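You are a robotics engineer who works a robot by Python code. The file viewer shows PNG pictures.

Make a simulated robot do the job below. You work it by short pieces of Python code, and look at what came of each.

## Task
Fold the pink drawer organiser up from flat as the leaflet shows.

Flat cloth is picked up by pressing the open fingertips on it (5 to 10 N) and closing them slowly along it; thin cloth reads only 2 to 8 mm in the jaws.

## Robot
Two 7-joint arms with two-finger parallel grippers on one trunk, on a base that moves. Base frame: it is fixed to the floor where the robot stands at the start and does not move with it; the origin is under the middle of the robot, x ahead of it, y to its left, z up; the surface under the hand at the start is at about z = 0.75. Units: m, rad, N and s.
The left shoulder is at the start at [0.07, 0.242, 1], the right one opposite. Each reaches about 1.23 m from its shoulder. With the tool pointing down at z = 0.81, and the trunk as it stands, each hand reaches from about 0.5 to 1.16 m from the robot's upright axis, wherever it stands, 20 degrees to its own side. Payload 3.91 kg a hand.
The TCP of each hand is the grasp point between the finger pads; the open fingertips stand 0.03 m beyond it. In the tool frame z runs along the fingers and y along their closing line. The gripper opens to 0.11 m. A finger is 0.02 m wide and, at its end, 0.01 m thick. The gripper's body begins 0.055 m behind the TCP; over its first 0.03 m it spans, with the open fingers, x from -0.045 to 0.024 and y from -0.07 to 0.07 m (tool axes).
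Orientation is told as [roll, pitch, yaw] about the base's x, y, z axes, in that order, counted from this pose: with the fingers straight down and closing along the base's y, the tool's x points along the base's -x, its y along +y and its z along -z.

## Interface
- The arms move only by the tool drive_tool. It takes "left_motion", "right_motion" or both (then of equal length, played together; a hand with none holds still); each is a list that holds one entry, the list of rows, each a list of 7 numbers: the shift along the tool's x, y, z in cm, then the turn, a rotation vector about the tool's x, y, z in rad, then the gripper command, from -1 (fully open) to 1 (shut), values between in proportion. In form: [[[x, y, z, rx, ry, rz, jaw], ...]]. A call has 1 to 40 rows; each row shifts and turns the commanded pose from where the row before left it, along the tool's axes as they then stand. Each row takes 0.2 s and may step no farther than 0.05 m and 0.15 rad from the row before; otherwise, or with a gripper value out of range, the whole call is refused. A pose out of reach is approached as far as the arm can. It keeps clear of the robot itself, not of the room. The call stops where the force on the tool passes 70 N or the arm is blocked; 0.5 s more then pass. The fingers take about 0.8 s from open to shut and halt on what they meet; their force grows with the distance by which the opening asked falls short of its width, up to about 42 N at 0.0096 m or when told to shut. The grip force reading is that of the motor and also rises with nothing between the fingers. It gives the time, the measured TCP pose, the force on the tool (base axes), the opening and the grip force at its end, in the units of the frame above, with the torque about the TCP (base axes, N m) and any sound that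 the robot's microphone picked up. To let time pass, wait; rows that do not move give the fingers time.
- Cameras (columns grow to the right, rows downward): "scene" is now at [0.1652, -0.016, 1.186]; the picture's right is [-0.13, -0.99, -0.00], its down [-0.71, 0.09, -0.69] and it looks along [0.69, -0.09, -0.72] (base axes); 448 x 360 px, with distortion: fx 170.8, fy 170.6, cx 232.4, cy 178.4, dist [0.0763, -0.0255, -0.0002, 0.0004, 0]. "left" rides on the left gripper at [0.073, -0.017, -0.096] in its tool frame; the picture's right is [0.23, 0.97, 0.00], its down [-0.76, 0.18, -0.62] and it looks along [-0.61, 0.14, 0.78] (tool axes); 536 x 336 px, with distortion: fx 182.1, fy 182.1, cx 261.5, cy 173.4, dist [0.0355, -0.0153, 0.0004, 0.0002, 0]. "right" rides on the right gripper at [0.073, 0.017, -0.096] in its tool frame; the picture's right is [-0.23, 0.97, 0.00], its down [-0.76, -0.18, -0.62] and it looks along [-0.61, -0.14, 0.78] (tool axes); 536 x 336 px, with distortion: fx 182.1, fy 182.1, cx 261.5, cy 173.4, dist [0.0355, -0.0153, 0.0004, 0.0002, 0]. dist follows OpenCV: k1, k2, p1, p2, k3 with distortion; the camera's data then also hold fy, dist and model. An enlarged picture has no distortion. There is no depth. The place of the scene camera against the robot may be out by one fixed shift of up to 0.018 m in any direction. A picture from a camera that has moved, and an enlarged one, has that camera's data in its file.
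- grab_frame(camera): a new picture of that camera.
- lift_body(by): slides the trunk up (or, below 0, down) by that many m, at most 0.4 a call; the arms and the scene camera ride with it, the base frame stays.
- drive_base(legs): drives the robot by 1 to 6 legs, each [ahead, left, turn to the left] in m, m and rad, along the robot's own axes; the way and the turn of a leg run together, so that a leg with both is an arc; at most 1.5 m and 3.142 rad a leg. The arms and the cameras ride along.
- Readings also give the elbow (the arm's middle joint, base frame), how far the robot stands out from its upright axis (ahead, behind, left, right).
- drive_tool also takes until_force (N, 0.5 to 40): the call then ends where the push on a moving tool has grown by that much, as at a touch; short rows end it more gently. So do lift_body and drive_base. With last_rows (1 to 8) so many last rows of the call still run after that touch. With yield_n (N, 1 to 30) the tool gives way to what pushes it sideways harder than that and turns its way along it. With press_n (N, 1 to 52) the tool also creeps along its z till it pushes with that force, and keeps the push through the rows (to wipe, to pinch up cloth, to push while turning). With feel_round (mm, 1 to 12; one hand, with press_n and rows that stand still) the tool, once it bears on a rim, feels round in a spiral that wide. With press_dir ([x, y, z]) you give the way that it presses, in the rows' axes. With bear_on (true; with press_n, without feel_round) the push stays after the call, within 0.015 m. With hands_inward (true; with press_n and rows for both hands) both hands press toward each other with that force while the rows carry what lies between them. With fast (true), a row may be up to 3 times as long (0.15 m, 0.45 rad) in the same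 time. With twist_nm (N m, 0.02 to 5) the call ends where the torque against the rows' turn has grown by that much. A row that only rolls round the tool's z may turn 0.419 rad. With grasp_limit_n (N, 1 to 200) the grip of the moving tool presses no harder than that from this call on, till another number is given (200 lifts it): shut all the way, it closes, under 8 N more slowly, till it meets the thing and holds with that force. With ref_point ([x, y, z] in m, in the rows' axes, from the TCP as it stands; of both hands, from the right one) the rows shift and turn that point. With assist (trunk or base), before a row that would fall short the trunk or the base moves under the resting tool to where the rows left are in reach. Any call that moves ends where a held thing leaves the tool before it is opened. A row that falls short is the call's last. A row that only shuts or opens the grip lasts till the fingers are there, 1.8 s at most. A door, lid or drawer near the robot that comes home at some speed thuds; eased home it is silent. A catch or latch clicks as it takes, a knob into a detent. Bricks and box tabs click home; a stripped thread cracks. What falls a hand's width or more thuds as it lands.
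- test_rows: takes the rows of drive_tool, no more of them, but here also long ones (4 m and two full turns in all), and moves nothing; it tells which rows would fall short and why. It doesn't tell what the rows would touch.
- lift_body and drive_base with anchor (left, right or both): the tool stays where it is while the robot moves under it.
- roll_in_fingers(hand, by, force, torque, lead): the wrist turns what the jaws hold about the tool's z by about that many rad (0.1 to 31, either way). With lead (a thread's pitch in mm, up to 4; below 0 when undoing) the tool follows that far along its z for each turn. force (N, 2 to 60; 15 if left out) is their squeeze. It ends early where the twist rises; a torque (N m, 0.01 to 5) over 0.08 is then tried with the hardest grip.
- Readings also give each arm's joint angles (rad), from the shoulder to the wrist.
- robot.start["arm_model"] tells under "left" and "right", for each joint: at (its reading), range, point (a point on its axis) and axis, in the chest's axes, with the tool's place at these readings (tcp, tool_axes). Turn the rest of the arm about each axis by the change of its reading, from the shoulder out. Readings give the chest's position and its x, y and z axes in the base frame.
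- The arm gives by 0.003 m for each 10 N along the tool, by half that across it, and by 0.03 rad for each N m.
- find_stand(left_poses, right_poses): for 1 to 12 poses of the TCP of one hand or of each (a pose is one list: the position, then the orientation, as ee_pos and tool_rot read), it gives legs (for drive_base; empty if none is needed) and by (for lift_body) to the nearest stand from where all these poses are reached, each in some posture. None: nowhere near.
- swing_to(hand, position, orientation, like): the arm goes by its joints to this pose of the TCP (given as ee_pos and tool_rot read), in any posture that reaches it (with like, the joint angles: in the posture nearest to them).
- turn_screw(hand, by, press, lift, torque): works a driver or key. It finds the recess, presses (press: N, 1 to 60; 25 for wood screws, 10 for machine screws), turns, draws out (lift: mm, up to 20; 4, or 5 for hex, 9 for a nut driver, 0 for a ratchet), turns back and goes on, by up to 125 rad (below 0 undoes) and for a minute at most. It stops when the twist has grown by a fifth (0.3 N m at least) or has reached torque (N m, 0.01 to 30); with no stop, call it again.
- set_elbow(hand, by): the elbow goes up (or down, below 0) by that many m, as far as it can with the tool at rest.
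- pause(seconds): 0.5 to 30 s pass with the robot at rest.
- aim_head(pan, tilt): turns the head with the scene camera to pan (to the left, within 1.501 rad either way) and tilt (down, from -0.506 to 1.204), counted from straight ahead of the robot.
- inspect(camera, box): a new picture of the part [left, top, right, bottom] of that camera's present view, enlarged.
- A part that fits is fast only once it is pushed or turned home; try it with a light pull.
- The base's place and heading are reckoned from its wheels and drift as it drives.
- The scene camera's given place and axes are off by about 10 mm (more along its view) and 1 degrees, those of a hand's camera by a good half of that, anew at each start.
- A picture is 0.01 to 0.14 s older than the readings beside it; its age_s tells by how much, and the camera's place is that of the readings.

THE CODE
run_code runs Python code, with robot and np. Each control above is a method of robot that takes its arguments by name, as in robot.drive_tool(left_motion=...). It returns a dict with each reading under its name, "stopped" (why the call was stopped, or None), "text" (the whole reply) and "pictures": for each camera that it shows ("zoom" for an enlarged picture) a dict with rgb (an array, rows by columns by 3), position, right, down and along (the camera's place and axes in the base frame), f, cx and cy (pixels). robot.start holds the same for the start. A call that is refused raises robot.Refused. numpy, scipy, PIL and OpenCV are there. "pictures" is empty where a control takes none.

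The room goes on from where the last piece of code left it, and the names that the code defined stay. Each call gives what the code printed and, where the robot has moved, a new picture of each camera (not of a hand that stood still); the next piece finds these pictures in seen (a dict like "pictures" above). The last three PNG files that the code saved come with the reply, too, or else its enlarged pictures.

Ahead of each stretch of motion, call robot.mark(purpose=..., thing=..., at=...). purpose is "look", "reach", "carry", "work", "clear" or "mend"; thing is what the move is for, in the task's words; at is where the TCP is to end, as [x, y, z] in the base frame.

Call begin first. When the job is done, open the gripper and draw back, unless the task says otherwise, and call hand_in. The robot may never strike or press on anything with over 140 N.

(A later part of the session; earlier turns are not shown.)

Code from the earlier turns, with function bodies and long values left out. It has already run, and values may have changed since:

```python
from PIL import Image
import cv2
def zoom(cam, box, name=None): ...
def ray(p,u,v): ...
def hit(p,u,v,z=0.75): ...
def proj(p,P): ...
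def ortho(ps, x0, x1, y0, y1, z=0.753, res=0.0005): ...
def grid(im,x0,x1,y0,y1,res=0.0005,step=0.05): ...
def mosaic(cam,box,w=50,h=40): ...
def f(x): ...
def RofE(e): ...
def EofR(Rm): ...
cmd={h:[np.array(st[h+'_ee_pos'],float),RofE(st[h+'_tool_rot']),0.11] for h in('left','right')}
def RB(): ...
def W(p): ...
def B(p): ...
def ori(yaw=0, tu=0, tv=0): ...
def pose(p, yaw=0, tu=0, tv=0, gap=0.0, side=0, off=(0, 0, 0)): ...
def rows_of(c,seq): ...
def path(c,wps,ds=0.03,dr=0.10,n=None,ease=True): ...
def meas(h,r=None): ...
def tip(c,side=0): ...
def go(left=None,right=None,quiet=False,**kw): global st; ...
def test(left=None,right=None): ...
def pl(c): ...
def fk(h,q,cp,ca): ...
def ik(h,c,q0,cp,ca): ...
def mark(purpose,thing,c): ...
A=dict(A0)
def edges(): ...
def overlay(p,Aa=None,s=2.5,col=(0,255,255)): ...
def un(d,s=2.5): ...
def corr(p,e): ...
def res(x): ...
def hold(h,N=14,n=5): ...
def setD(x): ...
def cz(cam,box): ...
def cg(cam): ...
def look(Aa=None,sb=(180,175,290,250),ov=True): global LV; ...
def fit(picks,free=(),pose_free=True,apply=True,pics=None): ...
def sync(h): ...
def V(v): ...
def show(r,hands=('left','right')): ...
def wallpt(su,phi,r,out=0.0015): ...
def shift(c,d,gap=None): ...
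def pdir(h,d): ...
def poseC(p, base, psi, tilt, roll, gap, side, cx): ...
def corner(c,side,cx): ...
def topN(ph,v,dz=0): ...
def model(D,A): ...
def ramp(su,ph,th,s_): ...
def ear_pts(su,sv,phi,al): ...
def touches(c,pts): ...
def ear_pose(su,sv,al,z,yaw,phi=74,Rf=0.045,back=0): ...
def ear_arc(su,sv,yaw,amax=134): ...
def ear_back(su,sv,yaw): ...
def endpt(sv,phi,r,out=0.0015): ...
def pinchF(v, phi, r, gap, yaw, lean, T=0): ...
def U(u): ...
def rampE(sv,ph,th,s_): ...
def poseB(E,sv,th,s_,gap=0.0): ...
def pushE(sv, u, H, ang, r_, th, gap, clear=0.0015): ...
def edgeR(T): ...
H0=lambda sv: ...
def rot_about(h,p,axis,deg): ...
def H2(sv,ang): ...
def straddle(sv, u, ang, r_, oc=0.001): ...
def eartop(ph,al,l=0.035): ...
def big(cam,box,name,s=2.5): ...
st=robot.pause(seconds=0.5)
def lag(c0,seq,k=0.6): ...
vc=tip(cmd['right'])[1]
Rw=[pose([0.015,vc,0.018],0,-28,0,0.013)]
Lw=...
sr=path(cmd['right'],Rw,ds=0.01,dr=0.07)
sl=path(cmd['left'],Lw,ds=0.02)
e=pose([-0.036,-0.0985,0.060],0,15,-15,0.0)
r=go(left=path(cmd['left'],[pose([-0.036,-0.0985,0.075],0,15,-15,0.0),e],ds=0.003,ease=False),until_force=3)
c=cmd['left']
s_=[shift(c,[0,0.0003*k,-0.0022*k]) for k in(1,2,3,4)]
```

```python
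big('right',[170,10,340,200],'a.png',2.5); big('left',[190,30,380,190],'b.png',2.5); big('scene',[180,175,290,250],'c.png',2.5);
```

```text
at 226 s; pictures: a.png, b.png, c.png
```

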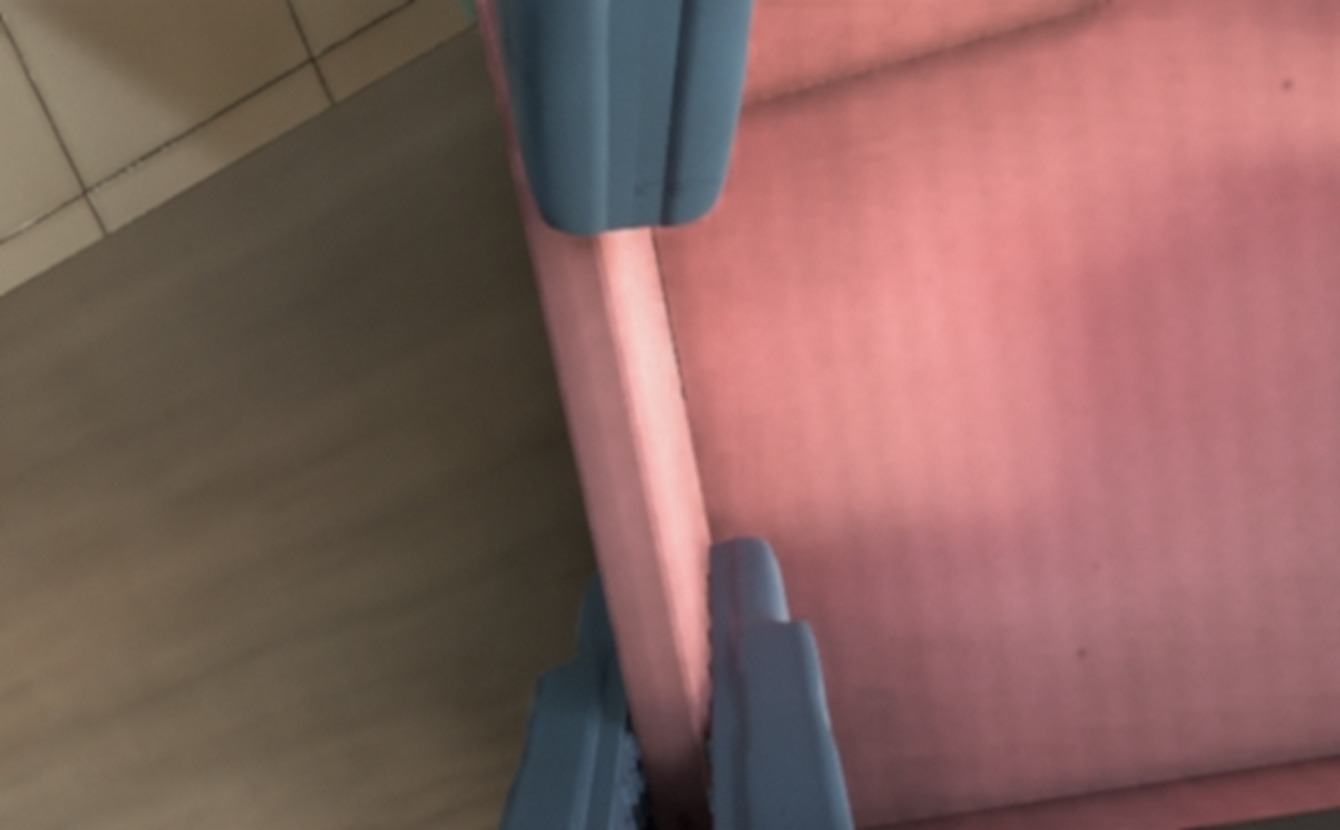

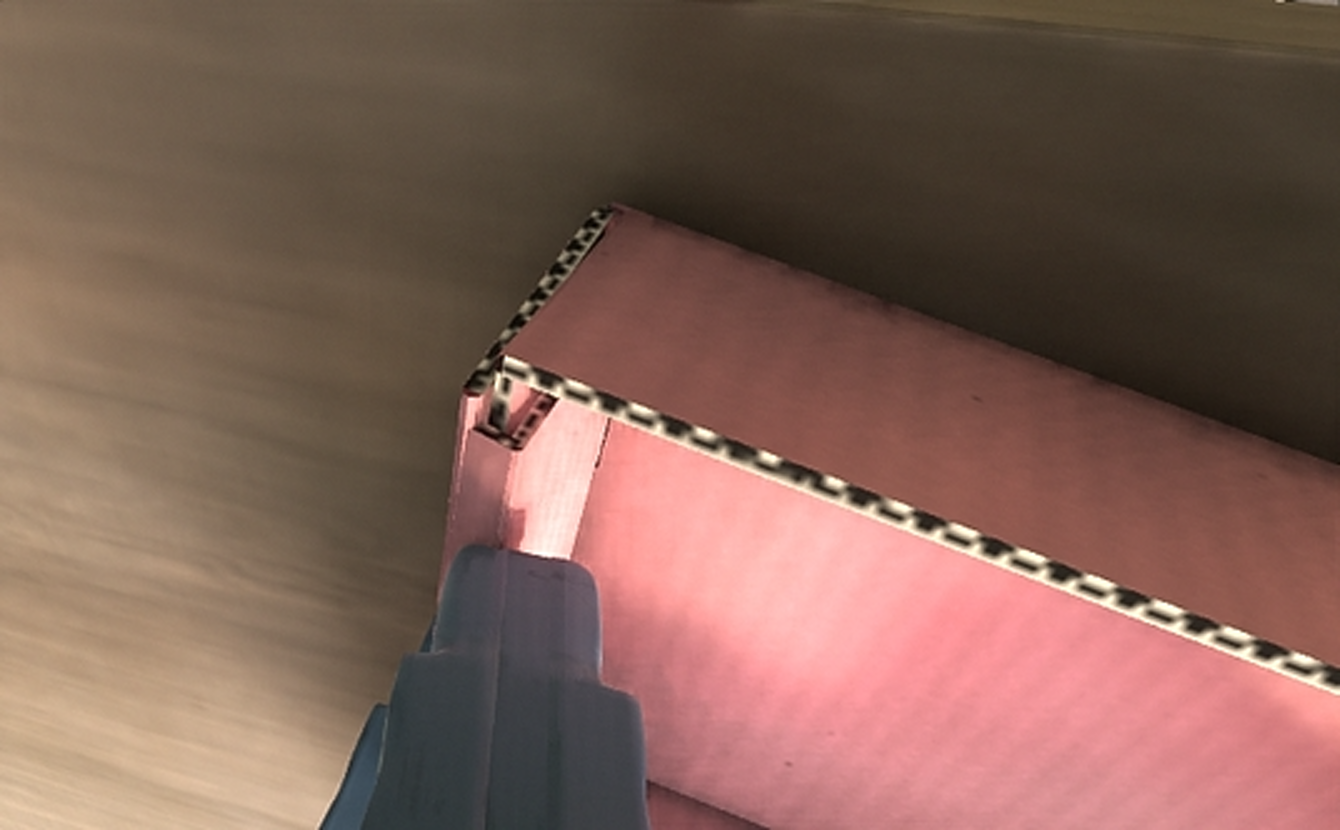

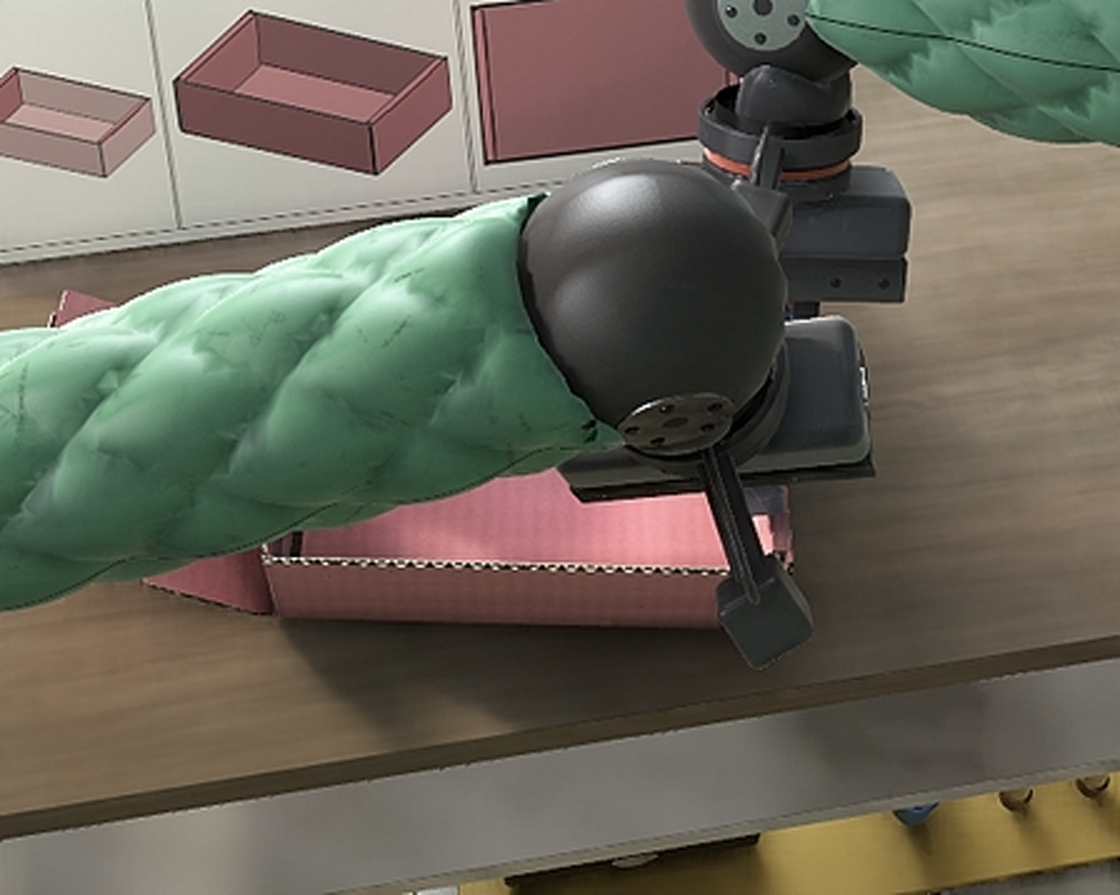

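```python
c=shift(cmd['right'],[0,0,0],0.0055)
mark('work','right inner wall',c)
r=go(right=[c]*4)
print(r['text'])
big('right',[170,10,340,200],'a.png',2.5); big('left',[225,50,335,150],'b.png',2.5);
```

```text
left tip- [-36.4 -98.3  62.7] tip+ [-36.4 -98.3  62.7] err [ 0.2 -0.3 10. ] [-0.9 -0.1 -0.4] Fm [-0.5  0.5 26.4] T [-0.28  0.07 -0.01] gap 0.0 32.6
right tip- [  14.5 -110.8   17.4] tip+ [  14.5 -101.5   17.4] err [ 0.5 -0.8  0.6] [-0.1  0.1 -0.1] Fm [ 0.9 -1.7  0.1] T [-0.14 -0.    0.09] gap 0.0093 18.0
    ['time_s: 227.0']
time_s: 227.0
left_ee_pos: [0.5281, -0.1448, 0.8382]
left_tool_rot: [-0.283, -0.263, -0.112]
left_contact_force: [0.1, 0.8, 26.3]
left_mean force: [-0.47, 0.55, 26.4]
left_torque: [-0.27, 0.11, -0.01]
left_finger_gap: 0.0
left_finger_force: 32.6
left_joint angles: [0.794, 0.368, -1.346, 2.107, 0.668, -1.51, 1.388]
left_elbow: [0.4452, 0.4015, 0.9083]
right_ee_pos: [0.5976, -0.1712, 0.7916]
right_tool_rot: [-0.003, 0.485, -0.148]
right_contact_force: [1.2, -2.0, -0.2]
right_mean force: [0.69, -1.8, 0.09]
right_torque: [-0.14, 0.02, 0.09]
right_finger_gap: 0.0093
right_finger_force: 18.0
right_joint angles: [0.951, 0.78, -1.367, 1.859, 1.531, -1.641, 1.199]
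right_elbow: [0.407, -0.595, 1.0371]
right joints allow a turn about the tool's z of: [1.745, -4.189]
trunk travel left (down, up): [-0.713, 0.227]
robot x, y, heading: [0.0022, 0.0003, 0.001]
stands out: [0.755, 0.27, 0.481, 0.687]
chest position: [0.0098, -0.0018, 1.2674]
chest axes: [[1.0, 0.0, -0.0072], [0.0, 1.0, 0.0016], [0.0072, -0.0016, 1.0]]
head pan, tilt: [-0.131, 0.792]
at 227 s; pictures: scene, a.png, b.png
```

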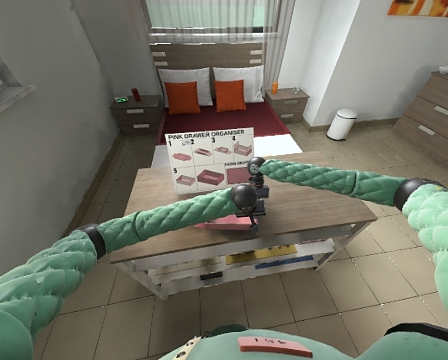

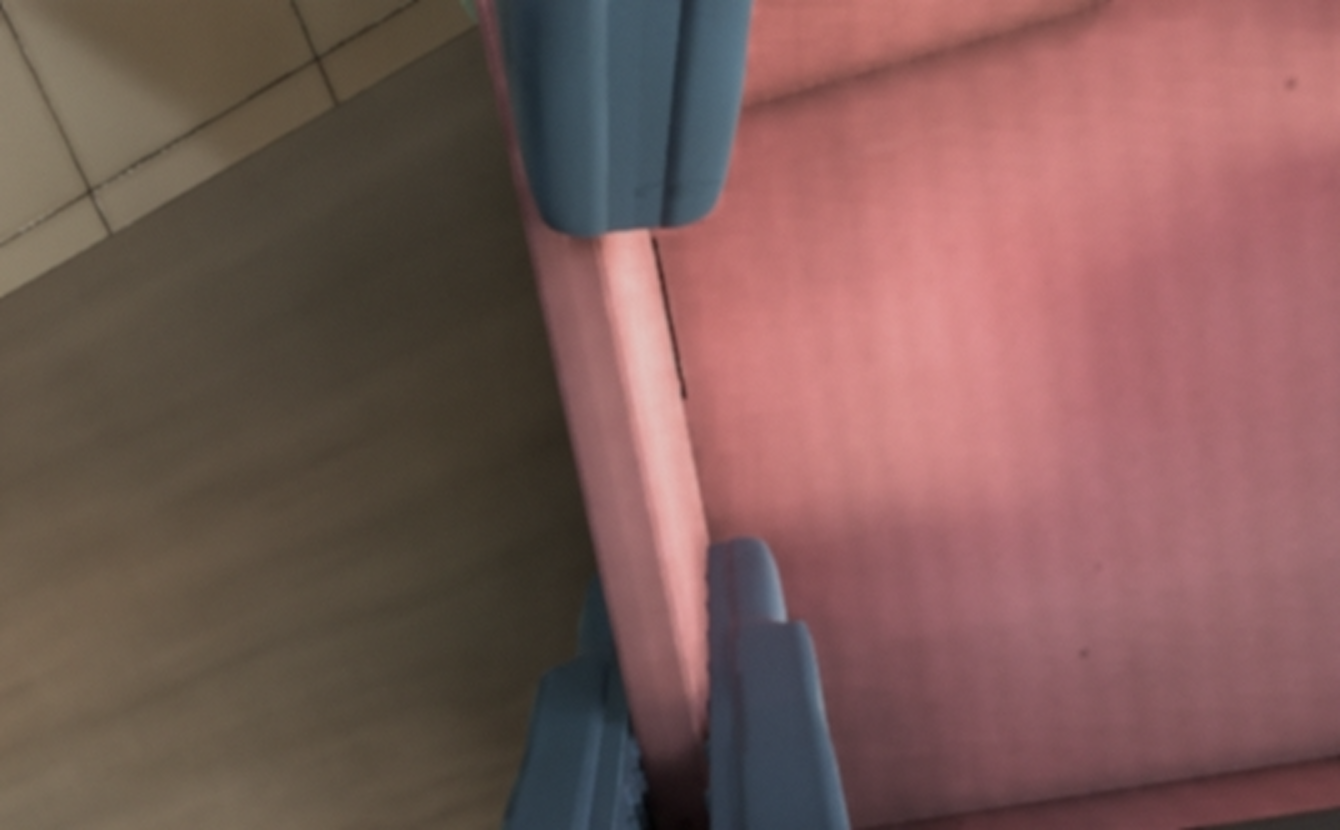

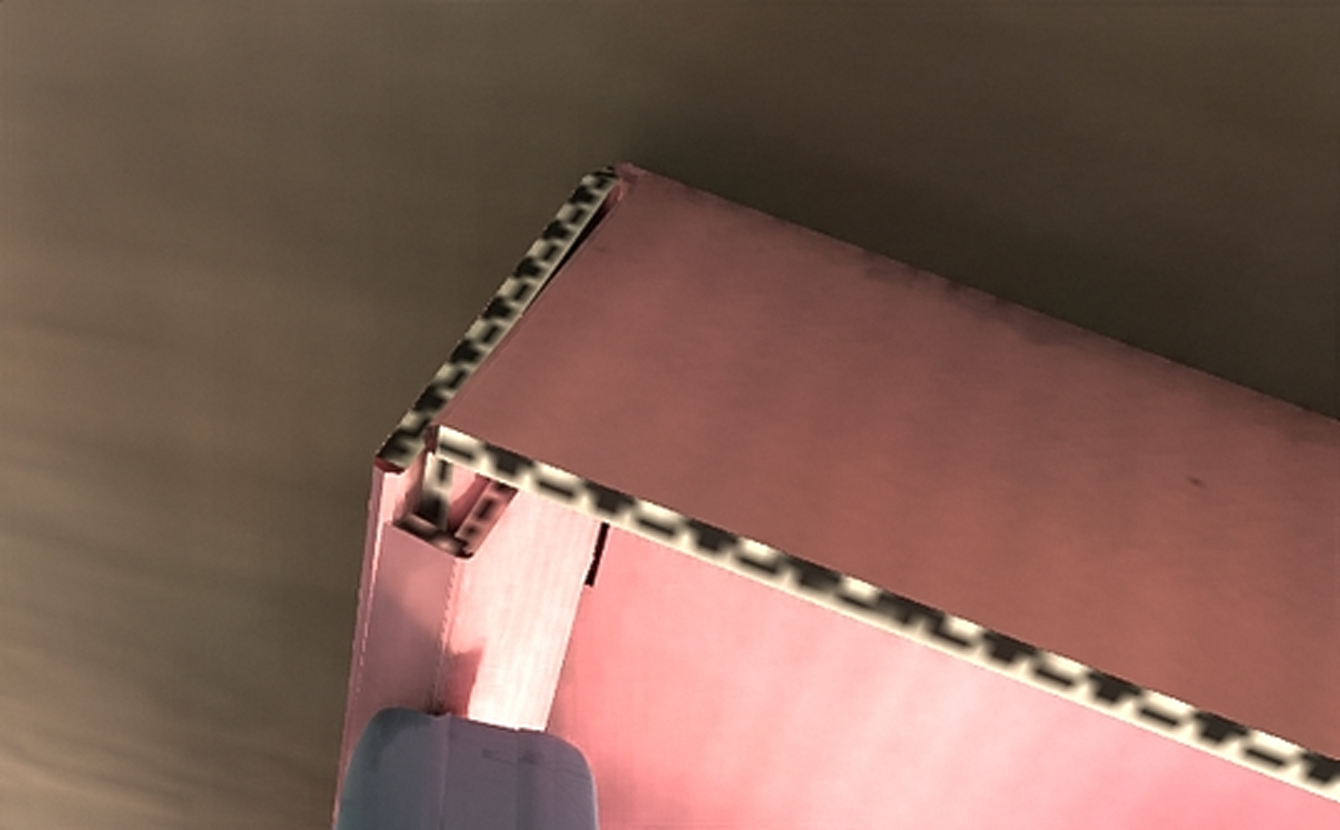

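```python
print([k for k in st.keys()])
big('right',[238,55,278,110],'a.png',2.5); big('left',[245,90,295,130],'b.png',2.5); look(ov=False) if False else None
```

```text
['stopped', 'text', 'time_s', 'left_ee_pos', 'left_tool_rot', 'left_contact_force', 'left_mean force', 'left_torque', 'left_finger_gap', 'left_finger_force', 'left_joint angles', 'left_elbow', 'right_ee_pos', 'right_tool_rot', 'right_contact_force', 'right_mean force', 'right_torque', 'right_finger_gap', 'right_finger_force', 'right_joint angles', 'right_elbow', "right joints allow a turn about the tool's z of", 'trunk travel left (down, up)', 'robot x, y, heading', 'stands out', 'chest position', 'chest axes', 'head pan, tilt', 'pictures']
at 227 s; pictures: a.png, b.png
```

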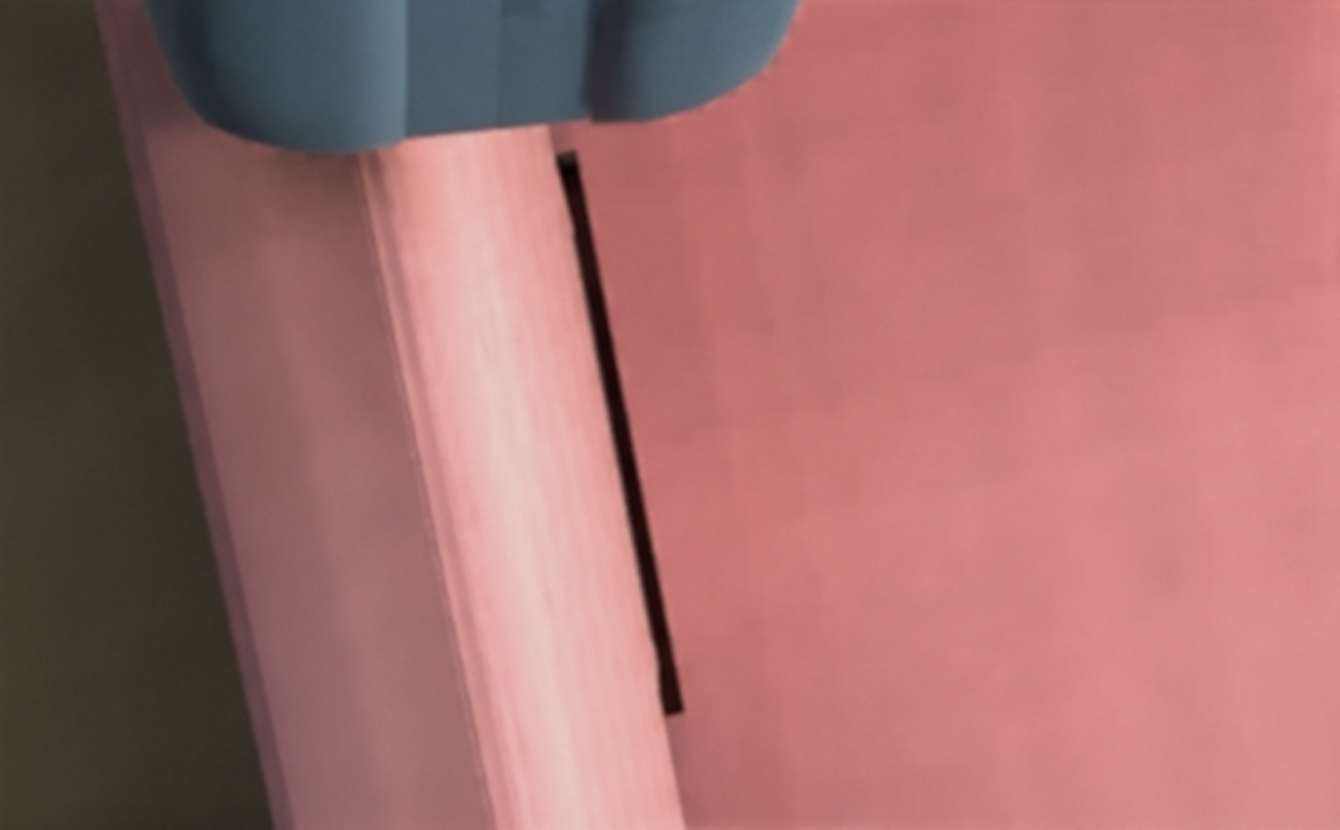

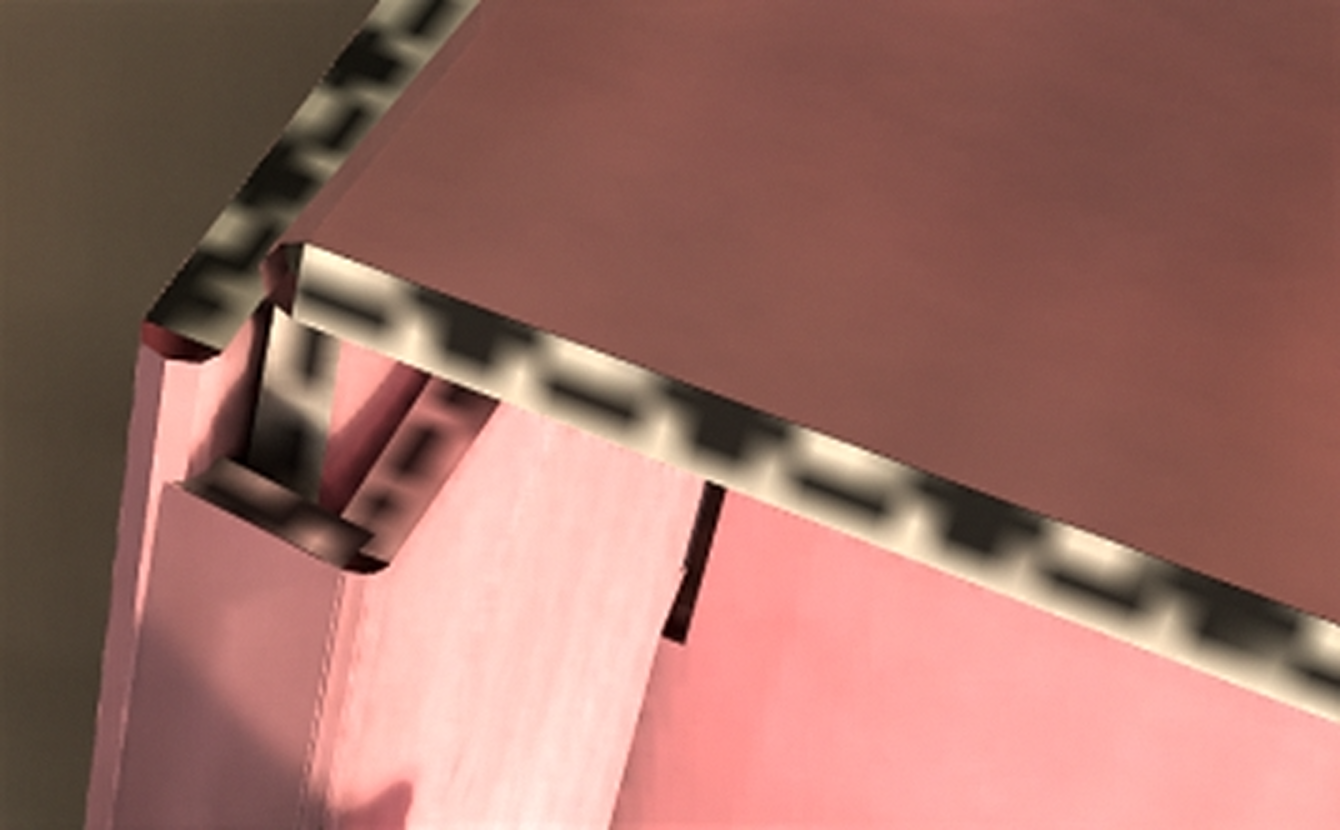

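```python
pl=cz('left',[245,90,295,130]); pr=cz('right',[238,55,278,110])
def ray(p,xy,s=2.5):
    x=(xy[0]+0.5)/s-0.5; y=(xy[1]+0.5)/s-0.5
    d=np.array(p['along'])+np.array(p['right'])*(x-p['cx'])/p['f']+np.array(p['down'])*(y-p['cy'])/p['f']
    return B(np.array(p['position'])),RB().T@d
def onpl(p,xy,ax,val,s=2.5):
    o,d=ray(p,xy,s); return o+d*(val-o[ax])/d[ax]
print('cams',B(pl['position']),B(pr['position']))
for n,xy,u in [('strip top outer',(180,485),-0.0632),('strip top inner',(345,570),-0.0632),('strip bot outer',(225,457),-0.0632),('strip bot inner',(378,538),-0.0632),('inner top in',(388,565),-0.0632),('inner lower in',(500,402),-0.0632),('end top out',(147,318),-0.067),('end top in',(222,350),-0.067),('end lower out',(378,0),-0.067),('long top out',(305,245),-0.0676),('long top out2',(1335,620),-0.0676)]:
    print(n,np.round(onpl(pl,xy,0,u)*1000,1))
print('slot L',np.round(onpl(pl,(686,644),2,0.005)*1000,1),np.round(onpl(pl,(726,490),2,0.005)*1000,1))
print('slot R',np.round(onpl(pr,(577,151),2,0.005)*1000,1),np.round(onpl(pr,(684,711),2,0.005)*1000,1))
print('tab R',np.round(onpl(pr,(573,225),2,0.005)*1000,1),np.round(onpl(pr,(655,645),2,0.005)*1000,1))
print('tab L',np.round(onpl(pl,(685,568),2,0.005)*1000,1))
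for p,b,n in((pr,(200,40,300,300),'a.png'),(pl,(240,180,310,270),'b.png')):
    im=p['rgb'][b[1]:b[3],b[0]:b[2]]; k=1100/im.shape[0]
    im=cv2.resize(im,None,fx=k*2,fy=k,interpolation=cv2.INTER_CUBIC); im=(255*(im/255.)**0.6).astype(np.uint8); Image.fromarray(im).save(n)
```

```text
cams [-0.1351639  -0.07768012  0.15620733] [ 0.01179486 -0.08569491  0.15773672]
strip top outer [ -63.2 -107.3   63.2]
strip top inner [ -63.2 -101.5   64.2]
strip bot outer [ -63.2 -106.6   61.2]
strip bot inner [ -63.2 -101.2   62.2]
inner top in [ -63.2 -100.5   63.2]
inner lower in [ -63.2 -100.2   53.7]
end top out [ -67.  -109.6   61.3]
end top in [ -67.  -107.1   61.5]
end lower out [ -67.  -109.8   41. ]
long top out [ -67.6 -106.6   56. ]
long top out2 [-67.6 -73.5  55.6]
slot L [-20.  -99.6   5. ] [-28.8 -99.6   5. ]
slot R [-46.6 -98.3   5. ] [-19.2 -98.5   5. ]
tab R [-43.3 -99.2   5. ] [-22.7 -99.3   5. ]
tab L [ -24.  -100.6    5. ]
at 227 s; pictures: a.png, b.png
```

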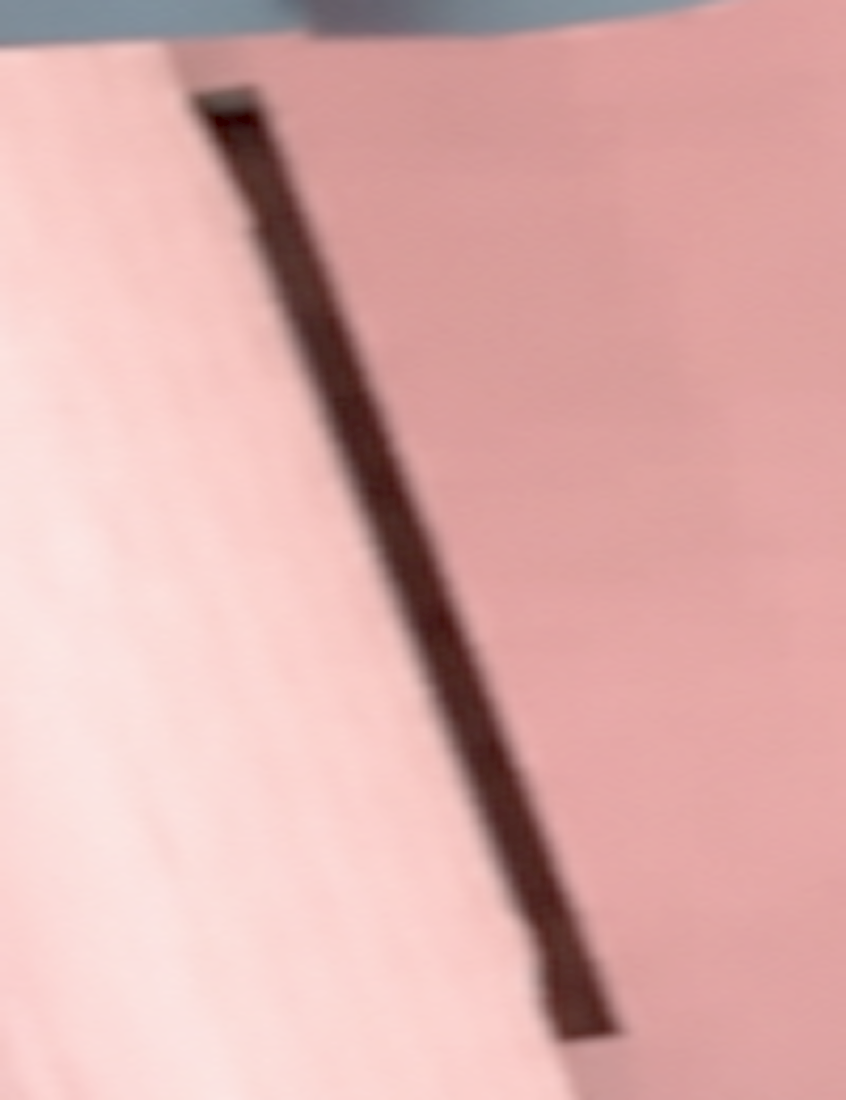

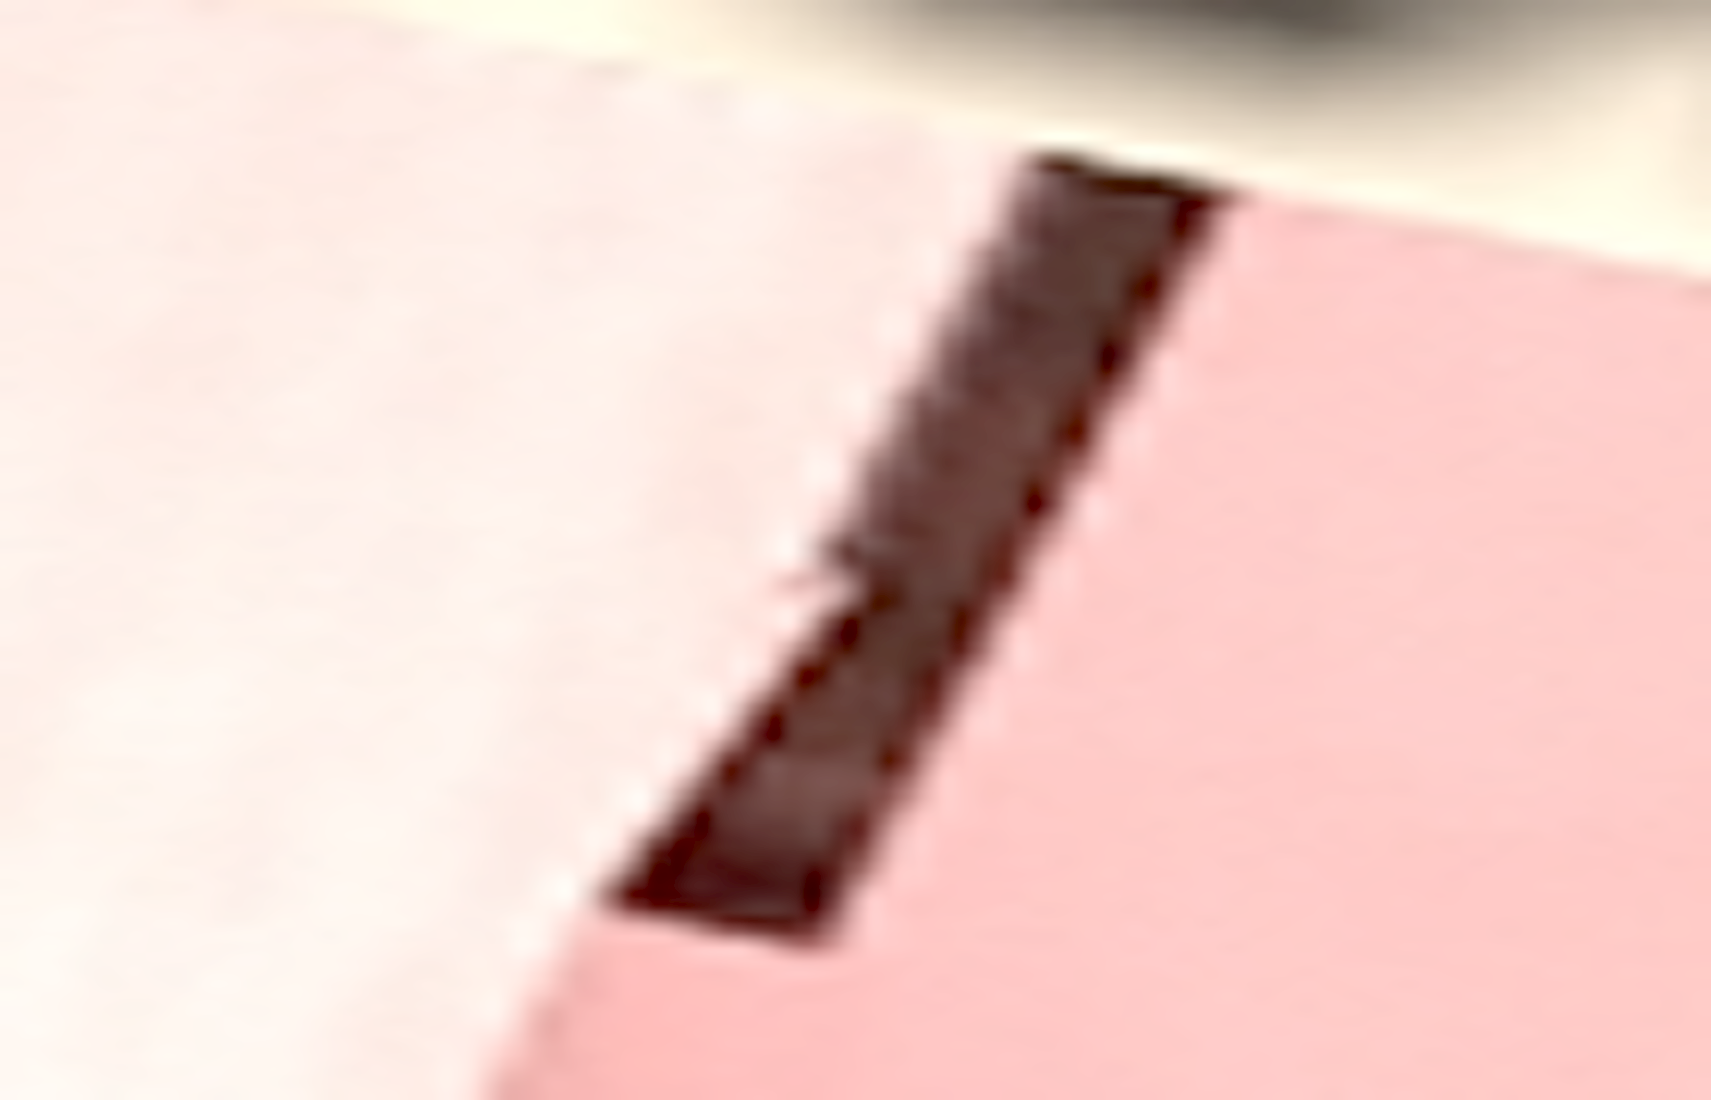

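```python
cl=shift(cmd['left'],[0,0,-0.005]); cr=shift(cmd['right'],[0,0,-0.005])
mark('work','right inner wall',cl)
r=go(left=path(cmd['left'],[cl],n=3)+[cl]*2,right=path(cmd['right'],[cr],n=3)+[cr]*2)
pr=big('right',[238,55,278,110],'a.png',2.5); pl=big('left',[245,90,295,130],'b.png',2.5)
```

```text
left tip- [-37.6 -98.8  60.3] tip+ [-37.6 -98.8  60.3] err [-1.2 -0.6 12.5] [-1.4 -0.4 -0.3] Fm [ 3.   1.1 34.4] T [-0.43 -0.03  0.05] gap 0.0 32.3
right tip- [  13.9 -110.5   16. ] tip+ [  13.9 -101.1   16. ] err [-0.1 -0.4  4.2] [ 0.   0.1 -0.1] Fm [-4.4 -4.5  8.1] T [-0.05 -0.04 -0.09] gap 0.0094 18.4
    ['time_s: 228.3']
at 228 s; pictures: scene, a.png, b.png
```

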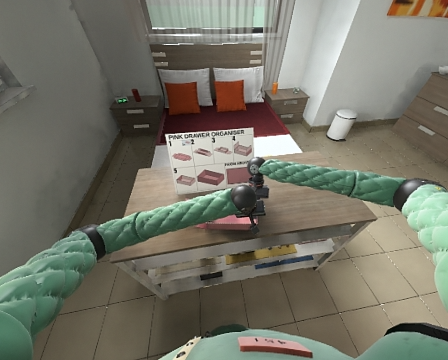

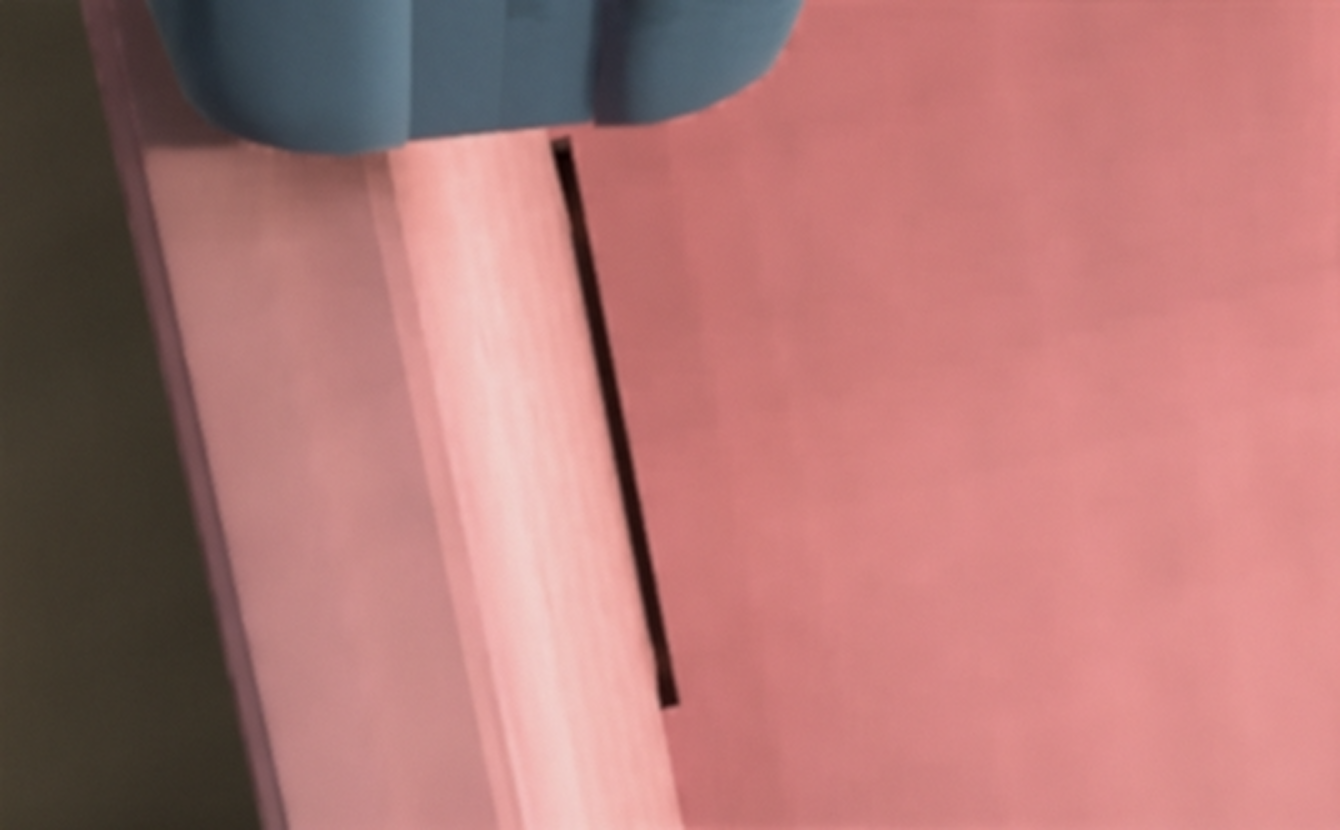

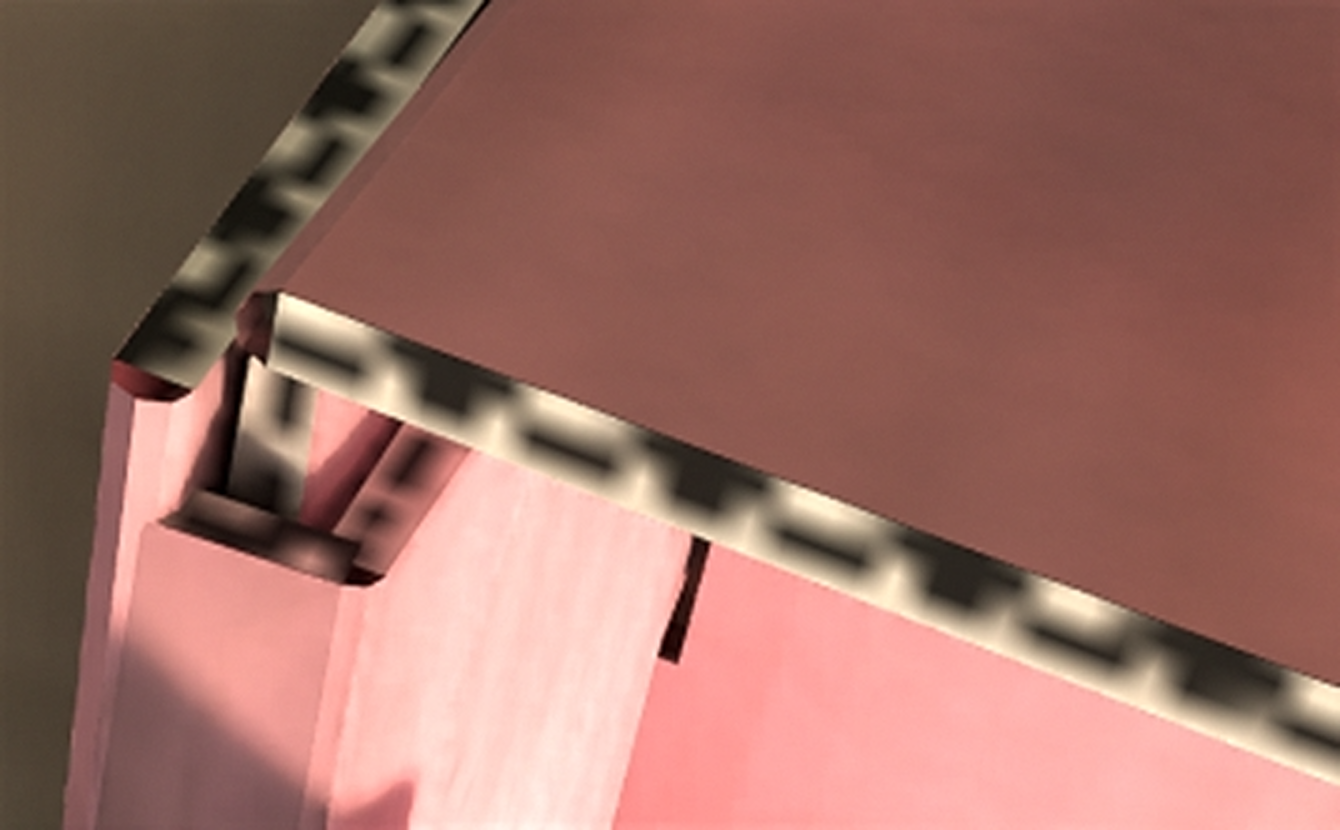

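```python
print(st['text'])
for n,xy,u in [('strip top outer',(147,521),-0.0632),('strip top inner',(343,586),-0.0632),('end top out',(114,358),-0.067)]:
    print(n,np.round(onpl(pl,xy,0,u)*1000,1))
print('slot L',np.round(onpl(pl,(679,664),2,0.005)*1000,1),'tab L',np.round(onpl(pl,(686,572),2,0.005)*1000,1))
for p,b,n in((pr,(200,40,300,300),'a.png'),(pl,(240,190,310,280),'b.png')):
    im=p['rgb'][b[1]:b[3],b[0]:b[2]]; k=1000/im.shape[0]
    im=cv2.resize(im,None,fx=k*2,fy=k,interpolation=cv2.INTER_CUBIC); im=(255*(im/255.)**0.6).astype(np.uint8); Image.fromarray(im).save(n)
```

```text
time_s: 228.3
left_ee_pos: [0.5267, -0.1449, 0.8357]
left_tool_rot: [-0.291, -0.268, -0.109]
left_contact_force: [2.2, 0.8, 34.4]
left_mean force: [3.11, 0.61, 34.45]
left_torque: [-0.43, 0.03, 0.05]
left_finger_gap: 0.0
left_finger_force: 32.3
left_joint angles: [0.791, 0.37, -1.346, 2.103, 0.661, -1.501, 1.384]
left_elbow: [0.441, 0.4037, 0.9128]
right_ee_pos: [0.5971, -0.1708, 0.7902]
right_tool_rot: [-0.001, 0.485, -0.147]
right_contact_force: [-5.7, -3.3, 5.6]
right_mean force: [-5.01, -3.78, 8.13]
right_torque: [-0.06, -0.03, -0.09]
right_finger_gap: 0.0094
right_finger_force: 18.4
right_joint angles: [0.948, 0.778, -1.367, 1.854, 1.529, -1.637, 1.194]
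right_elbow: [0.4065, -0.5963, 1.0348]
left joints allow a turn about the tool's z of: [5.76, -2.443]
right joints allow a turn about the tool's z of: [1.745, -4.189]
trunk travel left (down, up): [-0.713, 0.227]
robot x, y, heading: [0.0022, 0.0003, 0.001]
stands out: [0.755, 0.27, 0.482, 0.686]
chest position: [0.0086, -0.0018, 1.2683]
chest axes: [[1.0, 0.0, -0.0057], [0.0, 1.0, 0.0014], [0.0057, -0.0014, 1.0]]
head pan, tilt: [-0.131, 0.792]
strip top outer [ -63.2 -106.6   62.7]
strip top inner [ -63.2 -100.5   62.2]
end top out [ -67.  -108.8   61.1]
slot L [-20.3 -98.7   5. ] tab L [-25.3 -99.5   5. ]
at 228 s; pictures: a.png, b.png
```

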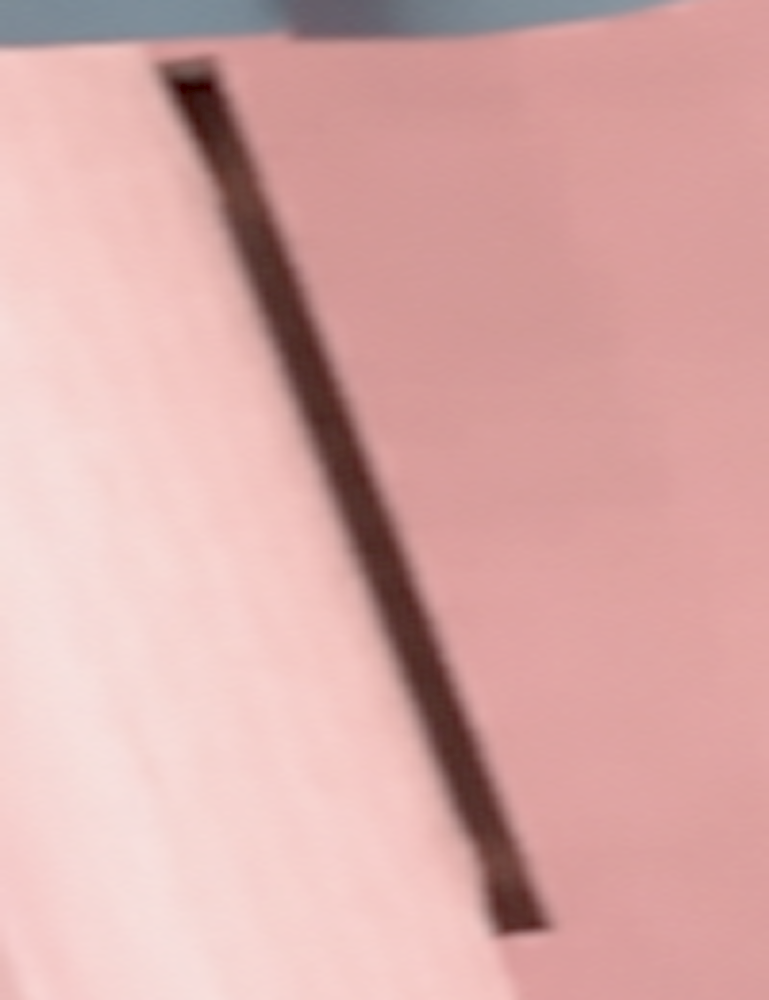

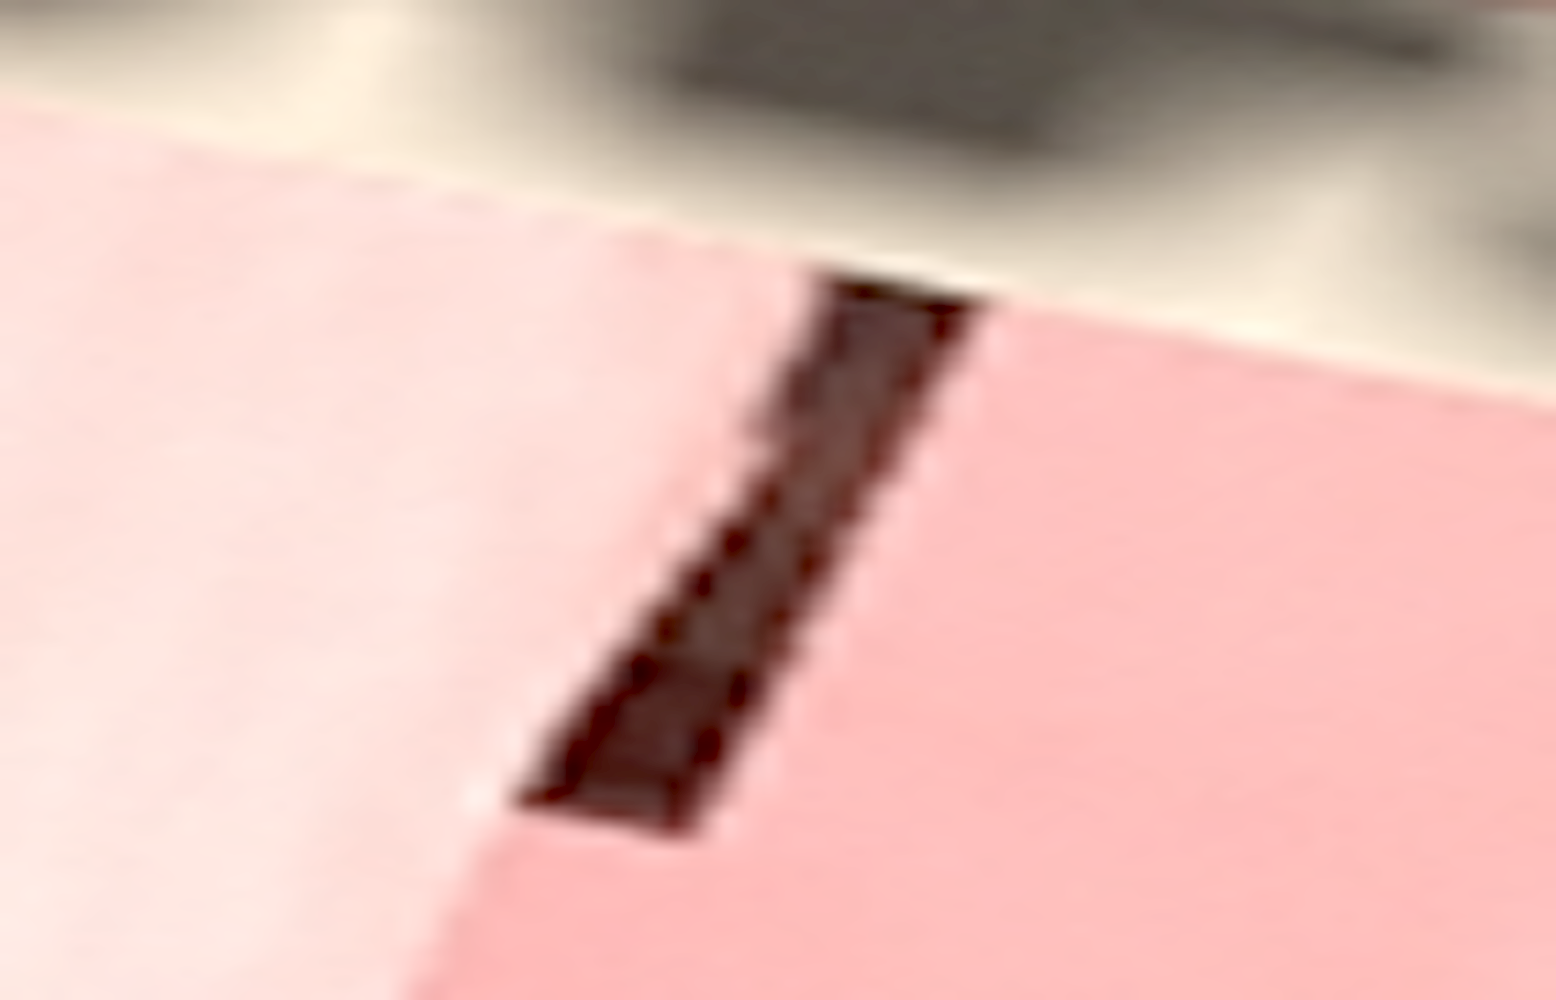

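```python
KN=set(st.keys())
_show=show
def show(r,hands=('left','right')):
    _show(r,hands); ex={k:v for k,v in r.items() if k not in KN and 'joints allow' not in k}
    if ex: print('EXTRA',ex)
cl=shift(cmd['left'],[0.001,0,-0.0045]); cr=shift(cmd['right'],[0,0,-0.005])
mark('work','right inner wall',cl)
r=go(left=path(cmd['left'],[cl],n=3)+[cl]*2,right=path(cmd['right'],[cr],n=3)+[cr]*2)
pr=big('right',[238,55,278,110],'a.png',2.5); pl=big('left',[245,90,295,130],'b.png',2.5)
```

```text
left tip- [-37.5 -98.8  59.9] tip+ [-37.5 -98.8  59.9] err [-2.  -0.5 16.6] [-1.4 -0.3 -0.5] Fm [-1.4  2.7 40.2] T [-0.43  0.12 -0.06] gap 0.0 33.0
right tip- [  14.  -110.5   16. ] tip+ [  13.9 -101.1   16. ] err [-0.1 -0.4  9.2] [-0.   0.1 -0. ] Fm [-7.6 -6.9 21. ] T [-0.11 -0.04 -0.05] gap 0.0094 18.2
    ['time_s: 229.4']
at 229 s; pictures: scene, a.png, b.png
```

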